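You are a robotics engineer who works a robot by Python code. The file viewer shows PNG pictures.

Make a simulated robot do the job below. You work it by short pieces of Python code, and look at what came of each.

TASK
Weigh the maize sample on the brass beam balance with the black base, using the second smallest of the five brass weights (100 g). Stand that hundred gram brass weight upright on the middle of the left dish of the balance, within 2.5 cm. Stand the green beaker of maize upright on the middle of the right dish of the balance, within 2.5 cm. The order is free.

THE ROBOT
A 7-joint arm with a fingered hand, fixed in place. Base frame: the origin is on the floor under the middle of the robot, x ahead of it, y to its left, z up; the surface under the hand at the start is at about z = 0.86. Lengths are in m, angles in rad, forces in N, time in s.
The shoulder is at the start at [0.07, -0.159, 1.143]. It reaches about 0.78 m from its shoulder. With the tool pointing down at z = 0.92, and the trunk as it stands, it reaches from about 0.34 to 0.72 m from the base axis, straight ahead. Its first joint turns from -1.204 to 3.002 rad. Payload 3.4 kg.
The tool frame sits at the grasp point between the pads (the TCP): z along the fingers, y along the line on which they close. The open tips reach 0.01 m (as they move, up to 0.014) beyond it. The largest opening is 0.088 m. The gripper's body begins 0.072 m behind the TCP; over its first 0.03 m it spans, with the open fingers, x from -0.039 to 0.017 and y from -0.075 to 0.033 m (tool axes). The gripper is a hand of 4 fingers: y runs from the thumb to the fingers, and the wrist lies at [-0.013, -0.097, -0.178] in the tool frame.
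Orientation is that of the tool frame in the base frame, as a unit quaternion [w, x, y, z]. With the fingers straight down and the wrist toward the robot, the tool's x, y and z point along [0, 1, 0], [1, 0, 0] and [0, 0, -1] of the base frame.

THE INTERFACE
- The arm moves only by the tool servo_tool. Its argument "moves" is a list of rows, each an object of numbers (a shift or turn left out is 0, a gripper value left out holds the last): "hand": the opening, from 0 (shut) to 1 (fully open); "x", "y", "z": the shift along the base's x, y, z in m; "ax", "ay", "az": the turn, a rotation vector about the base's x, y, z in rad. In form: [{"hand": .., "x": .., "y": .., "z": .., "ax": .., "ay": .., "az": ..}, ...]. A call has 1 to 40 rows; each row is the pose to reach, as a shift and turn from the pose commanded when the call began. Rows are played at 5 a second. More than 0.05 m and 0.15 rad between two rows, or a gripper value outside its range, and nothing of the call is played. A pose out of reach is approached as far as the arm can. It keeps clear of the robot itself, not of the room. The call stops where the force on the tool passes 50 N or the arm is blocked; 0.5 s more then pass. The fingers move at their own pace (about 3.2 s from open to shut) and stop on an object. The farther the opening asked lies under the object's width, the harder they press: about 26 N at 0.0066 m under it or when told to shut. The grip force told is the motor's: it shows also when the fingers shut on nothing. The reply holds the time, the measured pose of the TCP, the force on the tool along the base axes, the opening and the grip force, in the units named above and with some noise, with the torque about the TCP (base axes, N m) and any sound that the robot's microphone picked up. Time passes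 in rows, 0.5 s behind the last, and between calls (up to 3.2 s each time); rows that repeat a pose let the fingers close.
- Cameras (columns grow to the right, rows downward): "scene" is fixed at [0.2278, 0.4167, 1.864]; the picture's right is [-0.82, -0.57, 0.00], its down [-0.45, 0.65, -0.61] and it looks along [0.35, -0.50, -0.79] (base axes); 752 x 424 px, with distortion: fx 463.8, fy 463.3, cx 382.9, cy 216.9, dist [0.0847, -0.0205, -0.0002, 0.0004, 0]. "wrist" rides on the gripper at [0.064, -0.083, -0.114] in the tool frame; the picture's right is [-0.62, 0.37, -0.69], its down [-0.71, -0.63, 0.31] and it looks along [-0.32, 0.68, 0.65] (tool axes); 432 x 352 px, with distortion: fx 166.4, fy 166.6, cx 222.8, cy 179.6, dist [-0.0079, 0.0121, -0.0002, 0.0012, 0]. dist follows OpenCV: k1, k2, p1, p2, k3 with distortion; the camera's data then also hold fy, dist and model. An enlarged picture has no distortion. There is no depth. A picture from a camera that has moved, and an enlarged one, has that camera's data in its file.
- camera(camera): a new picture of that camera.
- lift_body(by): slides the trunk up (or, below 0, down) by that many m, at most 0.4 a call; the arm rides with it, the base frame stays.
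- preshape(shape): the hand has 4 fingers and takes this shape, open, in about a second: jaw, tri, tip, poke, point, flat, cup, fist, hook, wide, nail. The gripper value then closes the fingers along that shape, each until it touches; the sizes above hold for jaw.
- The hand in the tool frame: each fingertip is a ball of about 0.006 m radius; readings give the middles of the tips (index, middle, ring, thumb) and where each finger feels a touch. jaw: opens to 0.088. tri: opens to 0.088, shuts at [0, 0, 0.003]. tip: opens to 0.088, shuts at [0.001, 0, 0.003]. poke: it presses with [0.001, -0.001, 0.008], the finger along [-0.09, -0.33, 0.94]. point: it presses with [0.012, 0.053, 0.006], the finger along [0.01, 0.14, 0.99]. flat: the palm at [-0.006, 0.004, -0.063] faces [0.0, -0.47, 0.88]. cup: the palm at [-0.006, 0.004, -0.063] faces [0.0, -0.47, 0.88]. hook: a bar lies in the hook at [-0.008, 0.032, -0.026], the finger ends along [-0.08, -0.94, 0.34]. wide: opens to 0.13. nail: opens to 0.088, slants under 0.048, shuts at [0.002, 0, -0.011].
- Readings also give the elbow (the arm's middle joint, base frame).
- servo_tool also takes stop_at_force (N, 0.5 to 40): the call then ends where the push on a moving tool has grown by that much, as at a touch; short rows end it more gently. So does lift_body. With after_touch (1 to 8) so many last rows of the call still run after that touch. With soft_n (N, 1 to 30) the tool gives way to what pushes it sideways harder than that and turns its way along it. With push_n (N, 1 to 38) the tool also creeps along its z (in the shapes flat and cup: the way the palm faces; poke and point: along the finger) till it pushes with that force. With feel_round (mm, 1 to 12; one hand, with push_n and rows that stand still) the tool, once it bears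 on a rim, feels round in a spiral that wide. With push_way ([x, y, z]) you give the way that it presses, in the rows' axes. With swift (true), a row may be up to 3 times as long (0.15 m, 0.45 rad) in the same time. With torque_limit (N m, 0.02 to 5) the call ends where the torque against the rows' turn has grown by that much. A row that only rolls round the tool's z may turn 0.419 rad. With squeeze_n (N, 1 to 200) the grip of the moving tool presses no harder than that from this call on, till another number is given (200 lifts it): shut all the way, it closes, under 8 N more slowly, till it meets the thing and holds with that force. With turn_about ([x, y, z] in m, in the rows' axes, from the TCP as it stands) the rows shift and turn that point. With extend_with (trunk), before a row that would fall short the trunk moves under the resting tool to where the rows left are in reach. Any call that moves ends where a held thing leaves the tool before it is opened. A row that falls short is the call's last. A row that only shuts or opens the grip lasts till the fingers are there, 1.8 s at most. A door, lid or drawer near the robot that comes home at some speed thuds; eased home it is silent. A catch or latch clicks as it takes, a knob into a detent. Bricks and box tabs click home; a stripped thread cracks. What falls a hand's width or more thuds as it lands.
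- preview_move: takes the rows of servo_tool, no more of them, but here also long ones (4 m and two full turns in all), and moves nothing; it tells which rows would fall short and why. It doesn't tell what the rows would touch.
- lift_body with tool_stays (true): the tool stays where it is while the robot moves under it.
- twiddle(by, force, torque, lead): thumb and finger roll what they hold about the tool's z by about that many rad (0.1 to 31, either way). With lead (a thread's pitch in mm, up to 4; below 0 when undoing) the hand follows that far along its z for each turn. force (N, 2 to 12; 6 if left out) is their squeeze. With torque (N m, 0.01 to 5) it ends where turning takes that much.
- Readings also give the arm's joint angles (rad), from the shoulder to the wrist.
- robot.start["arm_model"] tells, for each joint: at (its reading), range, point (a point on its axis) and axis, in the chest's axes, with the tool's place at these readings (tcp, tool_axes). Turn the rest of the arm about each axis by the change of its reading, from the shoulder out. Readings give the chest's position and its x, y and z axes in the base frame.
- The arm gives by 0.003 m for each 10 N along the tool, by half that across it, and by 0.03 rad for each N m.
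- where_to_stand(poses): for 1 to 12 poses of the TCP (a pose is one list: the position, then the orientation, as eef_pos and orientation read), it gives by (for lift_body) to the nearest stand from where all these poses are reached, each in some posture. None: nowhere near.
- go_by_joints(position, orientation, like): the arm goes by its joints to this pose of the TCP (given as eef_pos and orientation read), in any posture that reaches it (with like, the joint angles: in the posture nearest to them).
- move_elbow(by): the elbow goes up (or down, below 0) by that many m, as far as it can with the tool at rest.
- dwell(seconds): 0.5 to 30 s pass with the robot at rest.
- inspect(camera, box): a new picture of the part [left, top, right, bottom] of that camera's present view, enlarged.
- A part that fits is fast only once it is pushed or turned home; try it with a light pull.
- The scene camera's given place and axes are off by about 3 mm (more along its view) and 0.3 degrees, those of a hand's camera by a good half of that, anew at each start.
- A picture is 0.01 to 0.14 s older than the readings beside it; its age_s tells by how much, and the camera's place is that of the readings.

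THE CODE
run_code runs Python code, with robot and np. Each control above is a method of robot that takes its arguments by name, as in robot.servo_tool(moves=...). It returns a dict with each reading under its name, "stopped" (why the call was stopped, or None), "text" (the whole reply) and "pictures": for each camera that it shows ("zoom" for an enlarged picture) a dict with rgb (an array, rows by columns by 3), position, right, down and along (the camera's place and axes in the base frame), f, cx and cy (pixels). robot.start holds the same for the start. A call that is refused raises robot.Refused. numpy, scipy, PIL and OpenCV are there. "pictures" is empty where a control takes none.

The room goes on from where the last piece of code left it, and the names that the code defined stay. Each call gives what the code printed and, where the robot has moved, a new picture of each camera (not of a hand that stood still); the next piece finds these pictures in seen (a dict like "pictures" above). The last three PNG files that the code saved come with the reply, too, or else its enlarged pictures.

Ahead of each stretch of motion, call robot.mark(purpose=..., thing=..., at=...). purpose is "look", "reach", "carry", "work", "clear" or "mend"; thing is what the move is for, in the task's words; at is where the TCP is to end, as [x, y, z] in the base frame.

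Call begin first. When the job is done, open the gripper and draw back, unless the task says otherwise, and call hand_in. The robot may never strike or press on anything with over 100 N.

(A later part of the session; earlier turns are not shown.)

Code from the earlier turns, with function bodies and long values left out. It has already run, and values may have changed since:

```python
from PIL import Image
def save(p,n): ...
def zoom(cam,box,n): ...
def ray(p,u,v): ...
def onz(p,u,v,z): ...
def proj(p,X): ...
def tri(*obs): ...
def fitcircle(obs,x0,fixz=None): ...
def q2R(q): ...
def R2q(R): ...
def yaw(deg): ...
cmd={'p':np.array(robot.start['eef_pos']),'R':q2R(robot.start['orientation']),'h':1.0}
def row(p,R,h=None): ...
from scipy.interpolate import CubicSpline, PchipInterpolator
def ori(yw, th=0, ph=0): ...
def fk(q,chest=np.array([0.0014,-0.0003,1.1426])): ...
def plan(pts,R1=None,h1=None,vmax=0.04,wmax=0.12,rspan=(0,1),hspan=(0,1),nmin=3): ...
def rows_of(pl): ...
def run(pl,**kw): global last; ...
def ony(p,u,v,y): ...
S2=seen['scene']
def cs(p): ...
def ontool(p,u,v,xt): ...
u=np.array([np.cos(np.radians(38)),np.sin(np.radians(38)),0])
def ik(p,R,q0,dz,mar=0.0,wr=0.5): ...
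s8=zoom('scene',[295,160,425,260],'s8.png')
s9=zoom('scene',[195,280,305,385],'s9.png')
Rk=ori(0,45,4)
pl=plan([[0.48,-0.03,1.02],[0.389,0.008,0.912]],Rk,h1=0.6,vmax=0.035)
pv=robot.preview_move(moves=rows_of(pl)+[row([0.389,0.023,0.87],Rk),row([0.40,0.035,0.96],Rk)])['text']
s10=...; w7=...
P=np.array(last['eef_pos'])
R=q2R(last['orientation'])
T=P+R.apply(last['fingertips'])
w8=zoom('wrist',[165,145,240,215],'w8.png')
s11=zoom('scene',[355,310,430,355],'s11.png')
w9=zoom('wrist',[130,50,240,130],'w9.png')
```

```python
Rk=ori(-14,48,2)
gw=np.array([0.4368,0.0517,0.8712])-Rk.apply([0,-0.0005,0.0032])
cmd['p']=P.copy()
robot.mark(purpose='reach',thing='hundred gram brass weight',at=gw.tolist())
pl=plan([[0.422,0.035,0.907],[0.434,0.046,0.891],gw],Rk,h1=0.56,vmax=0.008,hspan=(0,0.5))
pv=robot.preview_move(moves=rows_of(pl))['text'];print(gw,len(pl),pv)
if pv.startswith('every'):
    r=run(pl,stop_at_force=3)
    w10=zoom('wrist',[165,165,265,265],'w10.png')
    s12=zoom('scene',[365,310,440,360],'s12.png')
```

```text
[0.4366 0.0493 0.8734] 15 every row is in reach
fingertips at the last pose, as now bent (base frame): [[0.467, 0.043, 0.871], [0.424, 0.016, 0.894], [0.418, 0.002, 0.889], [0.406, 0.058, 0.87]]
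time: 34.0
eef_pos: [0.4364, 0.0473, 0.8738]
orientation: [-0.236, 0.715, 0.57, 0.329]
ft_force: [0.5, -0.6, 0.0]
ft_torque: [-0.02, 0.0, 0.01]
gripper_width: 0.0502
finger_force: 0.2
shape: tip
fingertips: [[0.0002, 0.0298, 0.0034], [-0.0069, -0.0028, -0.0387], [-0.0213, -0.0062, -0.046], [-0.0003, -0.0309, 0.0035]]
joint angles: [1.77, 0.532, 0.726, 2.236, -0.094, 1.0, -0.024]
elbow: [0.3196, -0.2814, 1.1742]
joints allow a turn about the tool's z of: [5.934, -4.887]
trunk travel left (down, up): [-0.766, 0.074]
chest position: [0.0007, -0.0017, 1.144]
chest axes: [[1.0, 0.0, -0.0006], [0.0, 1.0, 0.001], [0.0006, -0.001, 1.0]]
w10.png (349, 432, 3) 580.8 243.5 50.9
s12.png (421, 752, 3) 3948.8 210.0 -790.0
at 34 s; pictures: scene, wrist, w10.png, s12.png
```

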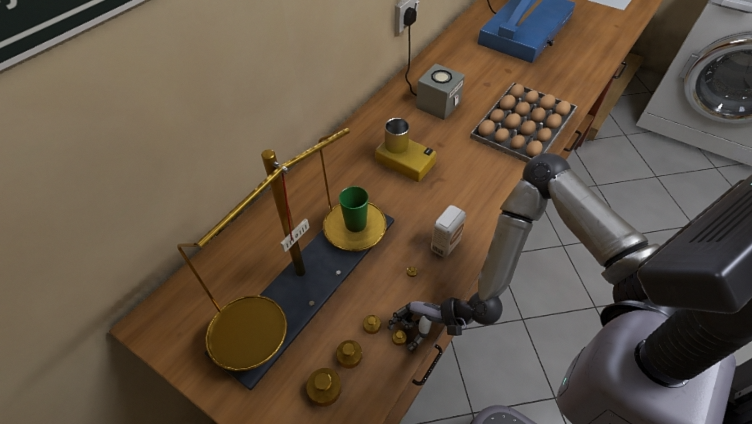

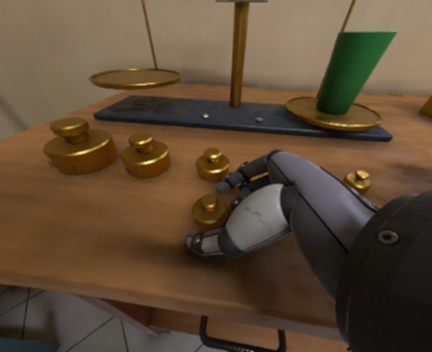

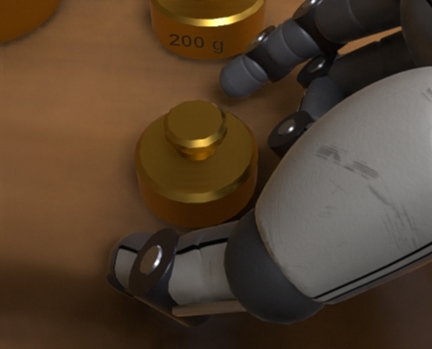

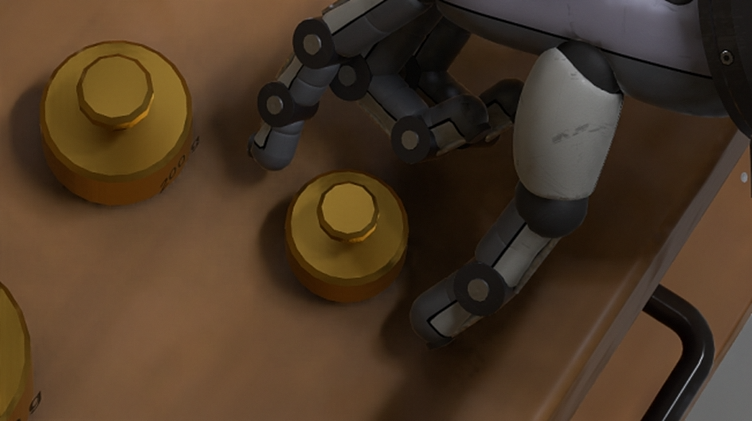

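```python
P=np.array(last['eef_pos']);R=q2R(last['orientation']);T=P+R.apply(last['fingertips']);mid=(T[0]+T[3])/2;print(T[[0,3]],mid)
b10=(w10,[(135,160),(150,190),(195,205),(240,190),(258,155),(245,125),(148,127)])
b8=(w8,[(131,240),(145,266),(190,280),(235,264),(251,238),(240,210),(145,208)])
print(fitcircle([b10,b8],[0.436,0.05,0.875,0.016]),tri((w10,195,119),(w8,191,200)))
for z in (0.874,0.876,0.878):print(fitcircle([b10],[0.436,0.05,0.875,0.016],z))
print(proj(w10,T[[0,3]]),proj(s12,T[[0,3]]),proj(cs(s12),T[[0,3]]))
print('scene tips',onz(s12,273,148,0.872),onz(s12,436,318,0.871),'weight',onz(s12,347,229,0.876))
print(w10['position']-R.apply([0.064,-0.083,-0.114]))
```

```text
[[0.466  0.0427 0.8728]
 [0.4071 0.057  0.8701]] [0.4366 0.0499 0.8714]
(array([0.4374, 0.0525, 0.8751, 0.0161]), np.float64(0.0004444987202759723)) (array([0.4385, 0.0529, 0.8866]), [0.0002, 0.0002])
(array([0.4384, 0.0527, 0.875 , 0.0162]), np.float64(0.00016009787150409946))
(array([0.4368, 0.0524, 1.8538, 0.016 ]), np.float64(0.0001574502449851814))
(array([0.4353, 0.052 , 0.8675, 0.0157]), np.float64(0.00015479513184221))
[[247.8037  87.3666]
 [152.1807 267.9224]] [[281.1606 153.3159]
 [436.7869 321.1543]] [[270.4747 146.7931]
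 [426.1615 314.2083]]
scene tips [0.4688 0.0425 0.872 ] [0.4075 0.0567 0.871 ] weight [0.439  0.0516 0.876 ]
[0.4372 0.0489 0.874 ]
at 34 s; pictures: none, as the robot has not moved
```

```python
g2=cmd['p']+np.array([0.0005,0.001,-0.0015])
pl=[(cmd['p']+(g2-cmd['p'])*min(1,(i+1)/2),cmd['R'],h) for i,h in enumerate([0.52,0.47,0.42,0.36,0.28,0.2,0.2,0.2])]
r=run(pl,squeeze_n=10)
w11=zoom('wrist',[165,165,265,265],'w11.png')
s13=zoom('scene',[365,310,440,360],'s13.png')
```

```text
time: 36.6
eef_pos: [0.4379, 0.0492, 0.8729]
orientation: [-0.236, 0.715, 0.57, 0.329]
ft_force: [0.2, 0.9, 0.6]
mean force: [0.35, -0.11, 0.12]
ft_torque: [-0.01, -0.01, -0.01]
gripper_width: 0.0278
finger_force: 9.2
shape: tip
fingertips: [[-0.0002, 0.0184, 0.0029], [-0.0075, -0.0027, -0.0476], [-0.0209, -0.0048, -0.0532], [-0.0004, -0.0188, 0.0015]]
touch: [[0.0005, 0.0147, 0.0032], -, -, [-0.0004, -0.015, 0.0017]]
joint angles: [1.766, 0.531, 0.726, 2.231, -0.096, 0.998, -0.023]
elbow: [0.321, -0.2801, 1.1742]
joints allow a turn about the tool's z of: [5.934, -4.887]
trunk travel left (down, up): [-0.766, 0.074]
chest position: [0.0007, -0.0016, 1.144]
chest axes: [[1.0, 0.0, -0.0006], [0.0, 1.0, 0.0009], [0.0006, -0.0009, 1.0]]
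w11.png (349, 432, 3) 580.8 243.5 50.9
s13.png (421, 752, 3) 3948.8 210.0 -790.0
at 37 s; pictures: scene, wrist, w11.png, s13.png
```

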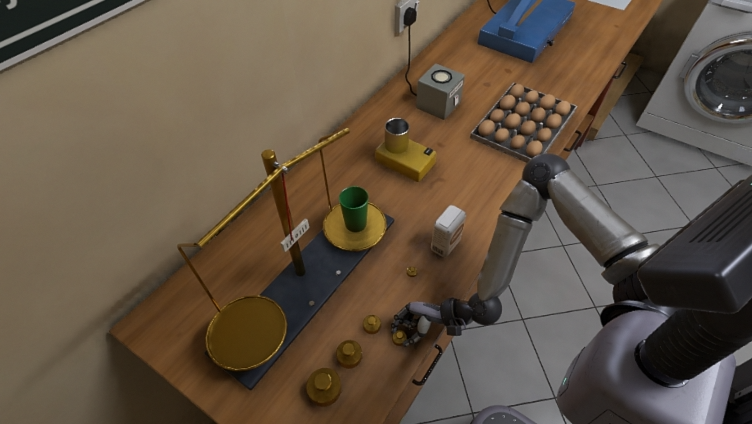

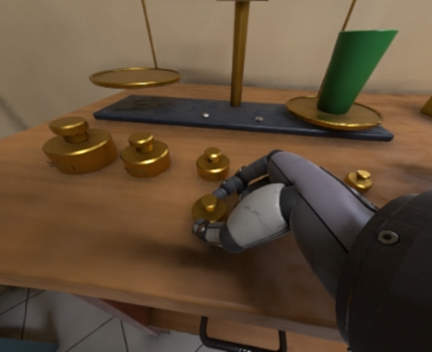

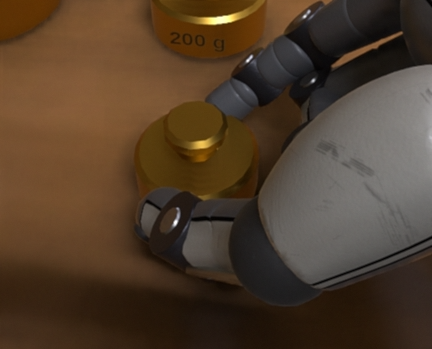

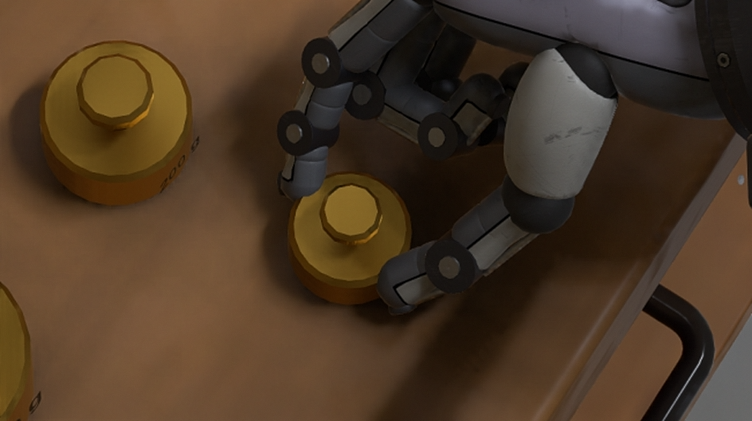

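```python
robot.mark(purpose='carry',thing='hundred gram brass weight',at=[0.697,0.233,0.897])
p0=cmd['p'].copy()
pl=plan([p0+[0.001,0.001,0.03],[0.465,0.07,0.955],[0.54,0.125,0.975]],vmax=0.022)
pv=robot.preview_move(moves=rows_of(pl))['text'];print(len(pl),pv)
if pv.startswith('every'):
    r=run(pl)
    w12=zoom('wrist',[165,165,265,265],'w12.png')
    w13=zoom('wrist',[110,80,250,190],'w13.png')
```

```text
13 every row is in reach
fingertips at the last pose, as now bent (base frame): [[0.558, 0.121, 0.973], [0.526, 0.085, 1.001], [0.521, 0.073, 0.994], [0.522, 0.13, 0.972]]
time: 39.6
eef_pos: [0.5393, 0.1235, 0.9748]
orientation: [-0.237, 0.714, 0.57, 0.331]
ft_force: [-0.8, -0.3, -1.0]
ft_torque: [-0.01, -0.02, 0.0]
gripper_width: 0.0274
finger_force: 10.2
shape: tip
fingertips: [[-0.0002, 0.0184, 0.0029], [-0.0065, -0.0015, -0.0495], [-0.0211, -0.004, -0.0555], [-0.0004, -0.0188, 0.0015]]
touch: [[0.0005, 0.0158, 0.0027], -, -, [-0.0006, -0.015, 0.0029]]
joint angles: [2.018, 0.291, 0.88, 1.885, 0.419, 0.686, -0.175]
elbow: [0.3255, -0.2199, 1.2459]
joints allow a turn about the tool's z of: [5.585, -1.047]
trunk travel left (down, up): [-0.766, 0.074]
chest position: [0.001, -0.0001, 1.1442]
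chest axes: [[1.0, 0.0, -0.001], [0.0, 1.0, 0.0006], [0.001, -0.0006, 1.0]]
w12.png (349, 432, 3) 580.8 243.5 50.9
w13.png (349, 432, 3) 512.2 348.3 311.8
at 40 s; pictures: scene, wrist, w12.png, w13.png
```

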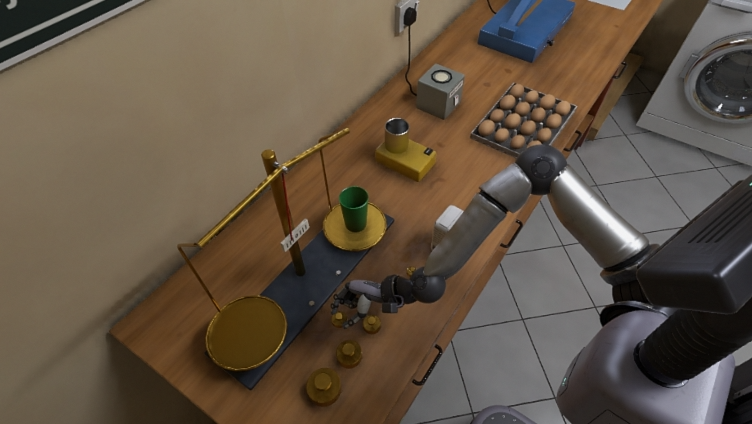

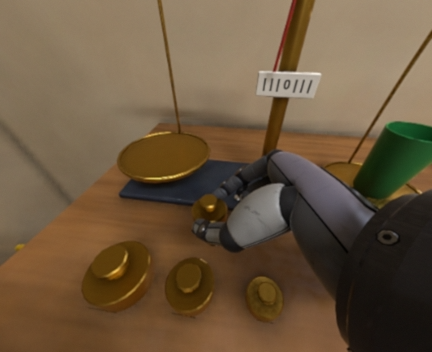

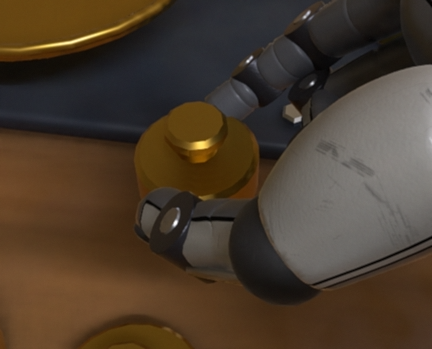

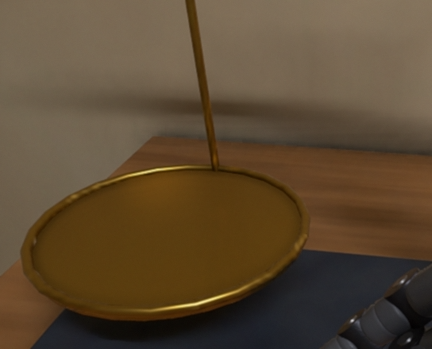

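```python
L9=[(390,67),(460,85),(508,140),(515,205),(485,280),(410,340),(330,355),(260,333),(215,275),(208,210),(235,148),(310,84)]
L13=(w13,[(160,169),(250,174),(292,198),(305,230),(285,265),(230,297),(150,313),(80,305),(35,280),(28,245),(55,210),(105,182)])
print(fitcircle([(s9,L9),L13],[0.7,0.24,0.93,0.08]),fitcircle([(cs(s9),L9),L13],[0.7,0.24,0.93,0.08]))
print('plate corner',tri((cs(s8),45,348),(seen['wrist'],259,71)))
r=robot.lift_body(by=-0.11,tool_stays=True);print(r['text']);last=r
cmd['p']=np.array(r['eef_pos'])
Rl=ori(-14,48,3)
for sh in (0,0.004,0.008):
    a=np.array([0.699,0.2415,0.952])-sh*u
    pl=plan([[0.66,0.212,0.97],a],Rl,vmax=0.022)
    print(sh,robot.preview_move(moves=rows_of(pl)+[row(a+[0,-0.002,-0.03],Rl),row(a+[0,-0.006,-0.06],Rl)])['text'])
```

```text
(array([0.6987, 0.2436, 0.9305, 0.081 ]), np.float64(0.003280442714929388)) (array([0.6955, 0.2427, 0.9322, 0.0805]), np.float64(0.002687087523664672))
plate corner (array([0.7116, 0.0903, 1.0621]), [0.0011, 0.0011])
time: 41.7
eef_pos: [0.5398, 0.1238, 0.9753]
orientation: [-0.237, 0.713, 0.57, 0.331]
ft_force: [-0.2, -0.4, -0.5]
ft_torque: [0.0, -0.01, 0.01]
gripper_width: 0.0269
finger_force: 9.8
shape: tip
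fingertips: [[-0.0002, 0.0184, 0.0029], [-0.0065, -0.0015, -0.0495], [-0.0211, -0.004, -0.0555], [-0.0008, -0.0193, 0.002]]
touch: [[0.0002, 0.0154, 0.0036], -, -, [-0.0007, -0.0157, 0.0026]]
joint angles: [2.361, 0.272, 0.853, 1.892, 0.838, 0.522, -0.349]
elbow: [0.276, -0.2118, 1.2179]
trunk travel left (down, up): [-0.656, 0.184]
chest position: [0.0, 0.0001, 1.0351]
chest axes: [[1.0, 0.0, -0.0007], [0.0, 1.0, 0.0006], [0.0007, -0.0006, 1.0]]
0 every row is in reach
fingertips at the last pose, as now bent (base frame): [[0.717, 0.232, 0.891], [0.685, 0.195, 0.92], [0.681, 0.183, 0.913], [0.681, 0.24, 0.888]]
0.004 every row is in reach
fingertips at the last pose, as now bent (base frame): [[0.714, 0.23, 0.891], [0.682, 0.192, 0.92], [0.677, 0.18, 0.913], [0.678, 0.237, 0.888]]
0.008 every row is in reach
fingertips at the last pose, as now bent (base frame): [[0.711, 0.228, 0.891], [0.679, 0.19, 0.92], [0.674, 0.178, 0.913], [0.674, 0.235, 0.888]]
at 42 s; pictures: scene, wrist
```

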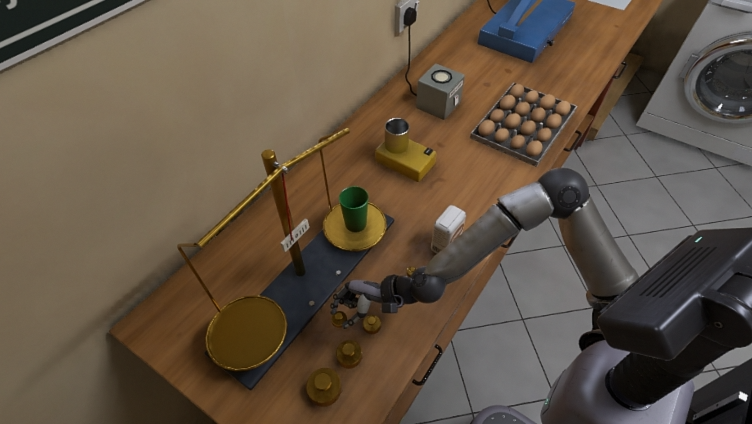

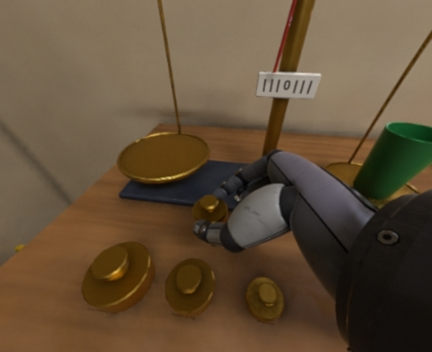

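```python
Rl=ori(-14,48,2)
a=np.array([0.697,0.2395,0.955])
pl=plan([[0.66,0.212,0.971],a],Rl,vmax=0.02)
pv=robot.preview_move(moves=rows_of(pl)+[row(a+[0,-0.002,-0.03],Rl),row(a+[0,-0.006,-0.062],Rl)])['text'];print(pv)
if pv.startswith('every'):
    r=run(pl)
    print(robot.dwell(seconds=1.0)['mean force'])
    w14=zoom('wrist',[110,120,310,320],'w14.png')
    s14=zoom('scene',[195,280,305,385],'s14.png')
```

```text
every row is in reach
fingertips at the last pose, as now bent (base frame): [[0.715, 0.23, 0.891], [0.684, 0.193, 0.921], [0.679, 0.181, 0.914], [0.679, 0.238, 0.89]]
time: 45.3
eef_pos: [0.698, 0.2396, 0.9549]
orientation: [-0.237, 0.713, 0.57, 0.331]
ft_force: [-0.2, -0.8, -0.9]
ft_torque: [-0.01, -0.01, 0.01]
gripper_width: 0.0267
finger_force: 10.0
shape: tip
fingertips: [[-0.0002, 0.0184, 0.0029], [-0.0065, -0.0015, -0.0495], [-0.0211, -0.004, -0.0555], [-0.0008, -0.0193, 0.002]]
touch: [[-0.0001, 0.0147, 0.0035], -, -, [-0.0007, -0.0143, 0.0028]]
joint angles: [1.74, -0.351, 1.058, 0.394, 1.861, 0.501, -1.752]
elbow: [0.323, -0.036, 1.0608]
joints allow a turn about the tool's z of: [0.0, -0.349]
trunk travel left (down, up): [-0.656, 0.184]
chest position: [0.0019, -0.0007, 1.0322]
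chest axes: [[1.0, 0.0, -0.0012], [0.0, 1.0, 0.0], [0.0012, 0.0, 1.0]]
[-0.2, 0.28, -1.25]
w14.png (349, 432, 3) 290.9 238.7 104.1
s14.png (421, 752, 3) 1877.0 906.7 -252.4
at 46 s; pictures: scene, wrist, w14.png, s14.png
```

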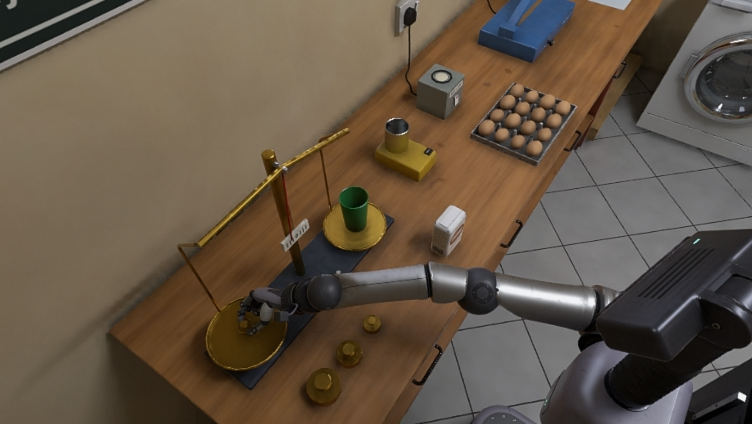

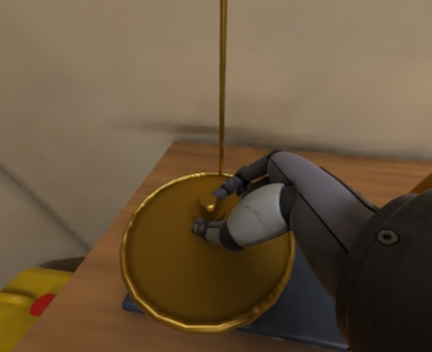

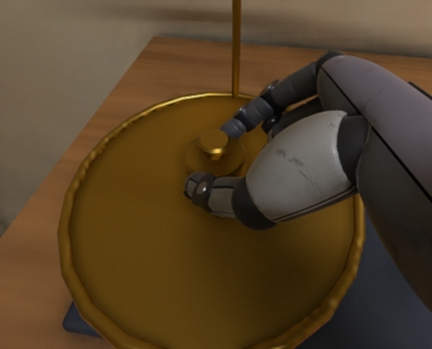

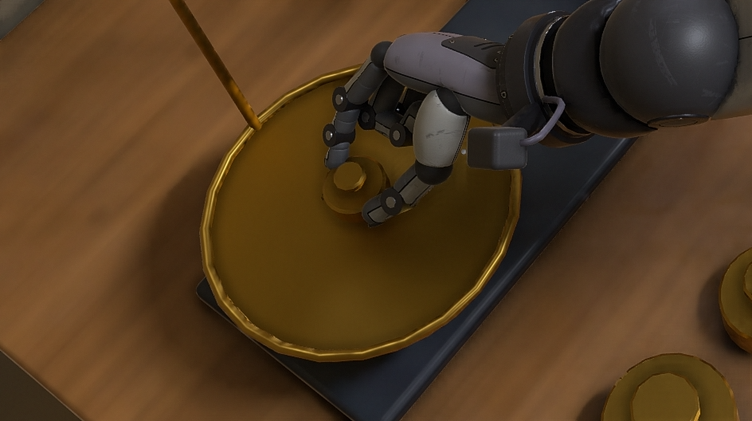

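```python
print(fitcircle([(s9,L9),(w14,[(200,96),(140,115),(95,155),(68,215),(70,275),(105,330),(300,330),(345,275),(358,220)])],[0.7,0.24,0.93,0.08]))
p0=cmd['p'].copy();pl=[]
for dz in list(np.arange(0.004,0.0481,0.004))+[0.051,0.053,0.0545]:
    s=max(0,dz-0.015)/0.041
    pl.append((p0+[0,-0.006*s,-dz],cmd['R'],None))
r=run(pl,stop_at_force=2.5)
print(robot.dwell(seconds=1.5)['mean force'])
w15=zoom('wrist',[110,140,310,340],'w15.png')
s15=zoom('scene',[170,100,420,400],'s15.png')
s16=zoom('scene',[195,280,305,385],'s16.png')
```

```text
(array([0.7003, 0.2431, 0.9296, 0.0807]), np.float64(0.00127883208420905))
time: 49.7
eef_pos: [0.6958, 0.2338, 0.9004]
orientation: [-0.237, 0.713, 0.57, 0.331]
ft_force: [1.5, -0.5, 0.4]
ft_torque: [0.01, -0.02, 0.01]
gripper_width: 0.0263
finger_force: 9.7
shape: tip
fingertips: [[-0.0002, 0.0184, 0.0029], [-0.0065, -0.0015, -0.0495], [-0.0211, -0.004, -0.0555], [-0.0012, -0.0194, 0.0017]]
touch: [[-0.0002, 0.015, 0.0032], -, -, [-0.0016, -0.0144, 0.003]]
joint angles: [1.693, -0.307, 0.942, 0.511, 1.756, 0.379, -1.566]
elbow: [0.3278, -0.0517, 1.0486]
joints allow a turn about the tool's z of: [0.175, -0.349]
trunk travel left (down, up): [-0.656, 0.184]
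chest position: [0.0018, -0.0007, 1.0322]
chest axes: [[1.0, 0.0, -0.0012], [0.0, 1.0, 0.0001], [0.0012, -0.0001, 1.0]]
[0.03, -0.18, -0.08]
w15.png (349, 432, 3) 291.6 238.7 69.3
s15.png (421, 752, 3) 656.2 497.9 164.4
s16.png (421, 752, 3) 1877.0 906.7 -252.4
at 51 s; pictures: scene, wrist, w15.png, s15.png, s16.png
```

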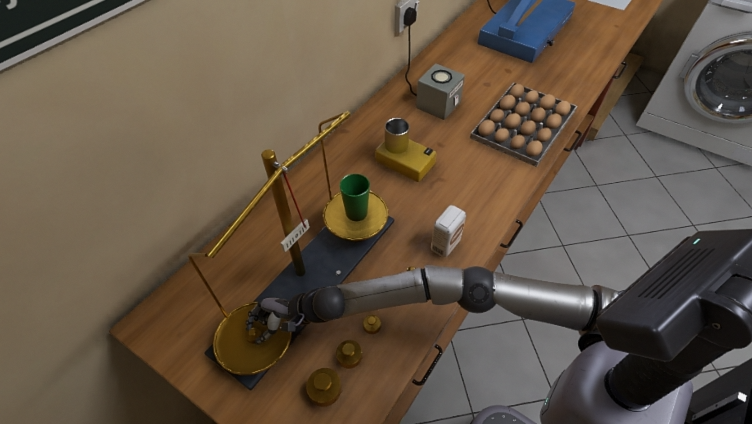

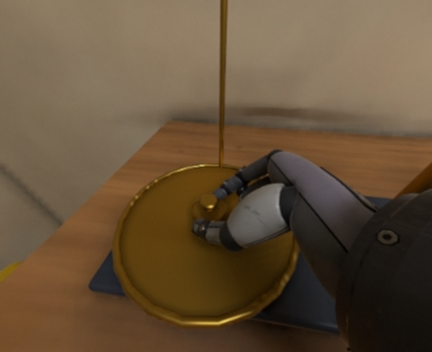

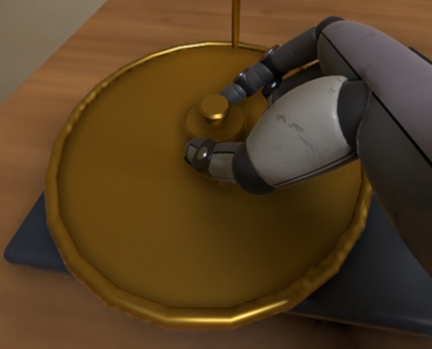

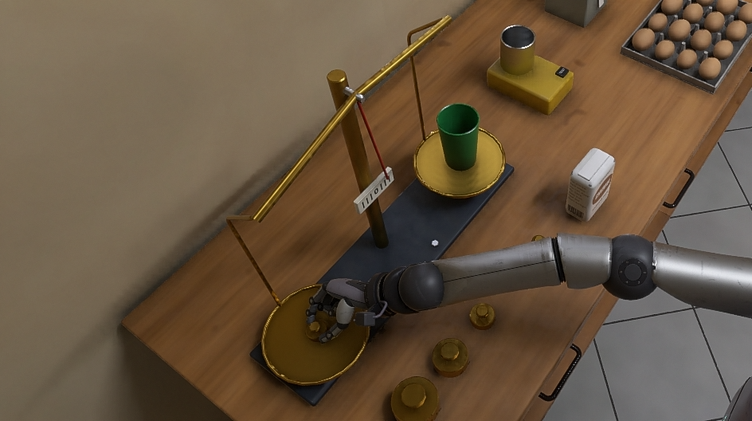

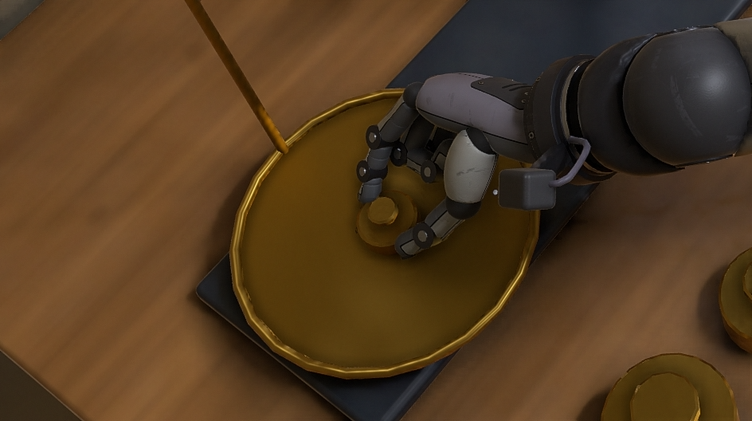

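```python
end=np.array([0.53,0.115,1.02])
robot.mark(purpose='clear',thing='hundred gram brass weight',at=end.tolist())
p0=cmd['p'].copy()
pl=[(p0,cmd['R'],h) for h in (0.38,0.46,0.54,0.6)]
pl+=[(p0+np.array([-0.05,-0.2,1])*d,cmd['R'],0.62) for d in (0.002,0.006,0.011,0.018,0.027,0.038)]
p1=pl[-1][0]
sp=PchipInterpolator([0,0.25,1],np.array([p1,[0.668,0.206,0.975],end]),axis=0)
pl+=[(sp(s),cmd['R'],min(1,0.62+0.05*(i+1))) for i,s in enumerate((0.06,0.14,0.24,0.36,0.5,0.64,0.77,0.88,0.96,1.0))]
pv=robot.preview_move(moves=rows_of(pl))['text'];print(pv)
if pv.startswith('every'):
    r=run(pl)
    print(robot.dwell(seconds=3)['text'])
    w16=zoom('wrist',[100,130,240,240],'w16.png')
    s17=zoom('scene',[295,160,425,260],'s17.png')
    s18=zoom('scene',[195,280,305,385],'s18.png')
```

```text
every row is in reach
fingertips at the last pose, as now bent (base frame): [[0.548, 0.112, 1.018], [0.517, 0.074, 1.048], [0.512, 0.062, 1.041], [0.512, 0.12, 1.017]]
time: 57.2
eef_pos: [0.5292, 0.1141, 1.0202]
orientation: [-0.237, 0.715, 0.569, 0.33]
ft_force: [0.1, 1.0, -0.1]
ft_torque: [-0.02, 0.0, 0.01]
gripper_width: 0.0813
finger_force: 0.0
shape: tip
fingertips: [[0.0003, 0.0479, 0.002], [-0.007, -0.0029, -0.0396], [-0.0213, -0.0063, -0.0468], [-0.0006, -0.0504, 0.0009]]
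joint angles: [2.567, 0.244, 0.771, 1.909, 1.061, 0.4, -0.433]
elbow: [0.2357, -0.2072, 1.2564]
joints allow a turn about the tool's z of: [5.411, -4.014]
trunk travel left (down, up): [-0.656, 0.184]
chest position: [0.0008, 0.0001, 1.0336]
chest axes: [[1.0, 0.0, -0.0006], [0.0, 1.0, 0.0007], [0.0006, -0.0007, 1.0]]
time: 60.4
eef_pos: [0.5292, 0.1143, 1.0207]
orientation: [-0.236, 0.715, 0.569, 0.33]
ft_force: [0.0, 0.9, -0.4]
mean force: [-0.06, 0.03, -0.11]
ft_torque: [0.04, 0.02, -0.02]
gripper_width: 0.0813
finger_force: 0.1
shape: tip
fingertips: [[0.0003, 0.0479, 0.002], [-0.007, -0.0029, -0.0396], [-0.0213, -0.0063, -0.0468], [-0.0006, -0.0504, 0.0009]]
joint angles: [2.569, 0.243, 0.771, 1.909, 1.066, 0.398, -0.435]
elbow: [0.2375, -0.2057, 1.2558]
trunk travel left (down, up): [-0.656, 0.184]
chest position: [0.0008, 0.0001, 1.0336]
chest axes: [[1.0, 0.0, -0.0005], [0.0, 1.0, 0.0007], [0.0005, -0.0007, 1.0]]
w16.png (349, 432, 3) 511.9 379.0 158.0
s17.png (421, 752, 3) 1950.3 471.7 239.1
s18.png (421, 752, 3) 1877.0 906.7 -252.4
at 61 s; pictures: scene, wrist, w16.png, s17.png, s18.png
```

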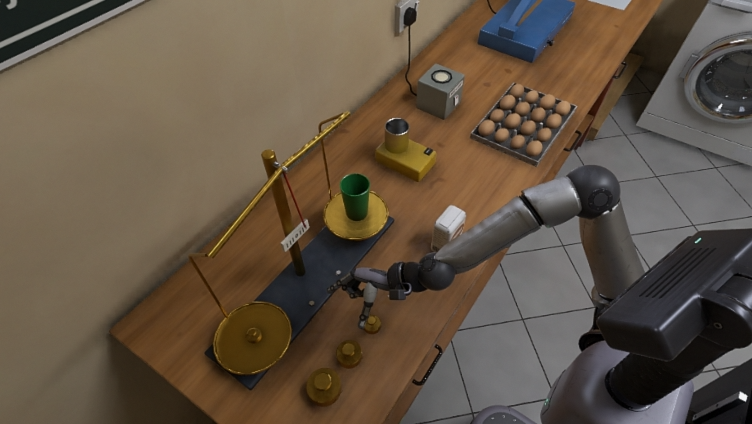

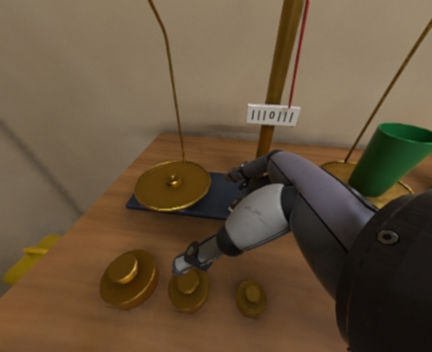

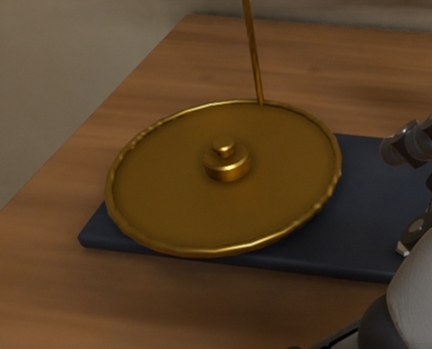

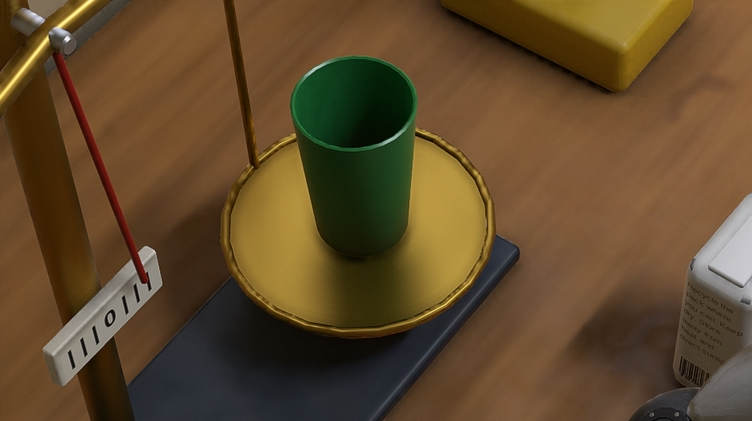

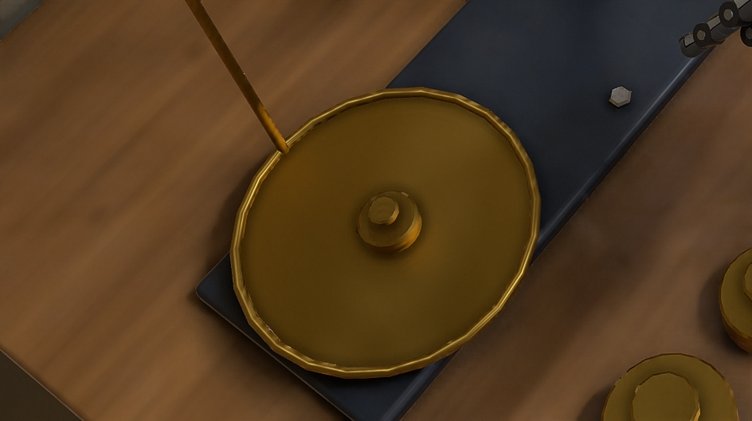

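```python
dl,_=fitcircle([(s18,[(415,92),(480,110),(525,165),(534,225),(505,298),(430,357),(355,372),(285,350),(243,295),(238,230),(262,170),(335,108)])],[0.7,0.235,0.89,0.08],0.889)
wk=onz(s18,383,209,0.886+0.026);print('weight offset',wk[:2]-dl[:2],np.linalg.norm(wk[:2]-dl[:2]))
dr,_=fitcircle([(s17,[(290,138),(245,175),(225,225),(240,280),(295,322),(365,332),(440,308),(485,255),(488,200),(455,152),(420,133)])],[0.7,-0.145,0.93,0.08],0.93)
bb,_=fitcircle([(s17,[(320,235),(337,251),(362,257),(390,250),(407,230)])],[0.7,-0.145,0.93,0.027],0.927)
print('beaker offset',bb[:2]-dr[:2],np.linalg.norm(bb[:2]-dr[:2]))
now=robot.camera(camera='scene')['pictures']['scene']
d=np.abs(now['rgb'].astype(int)-S2['rgb'].astype(int)).clip(0,85)*3
Image.fromarray(d.astype(np.uint8)).save('diff.png')
```

```text
weight offset [-0.0033 -0.0014] 0.003596523401024507
beaker offset [ 0.0001 -0.0051] 0.005133137881379821
at 63 s; pictures: diff.png
```

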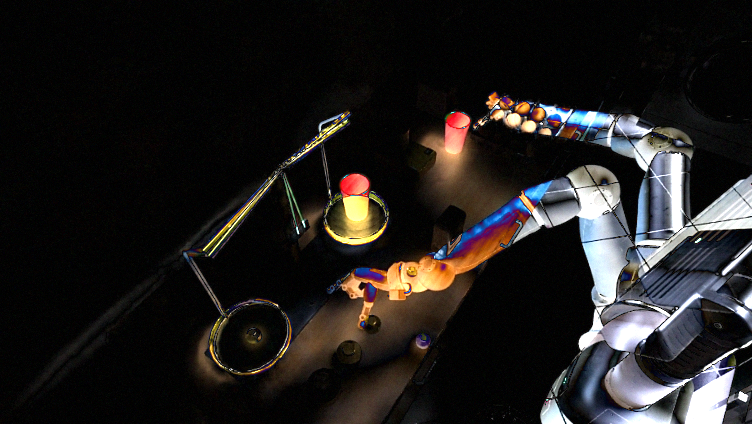

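Request:
hand_in()

```text
Handed in.
```

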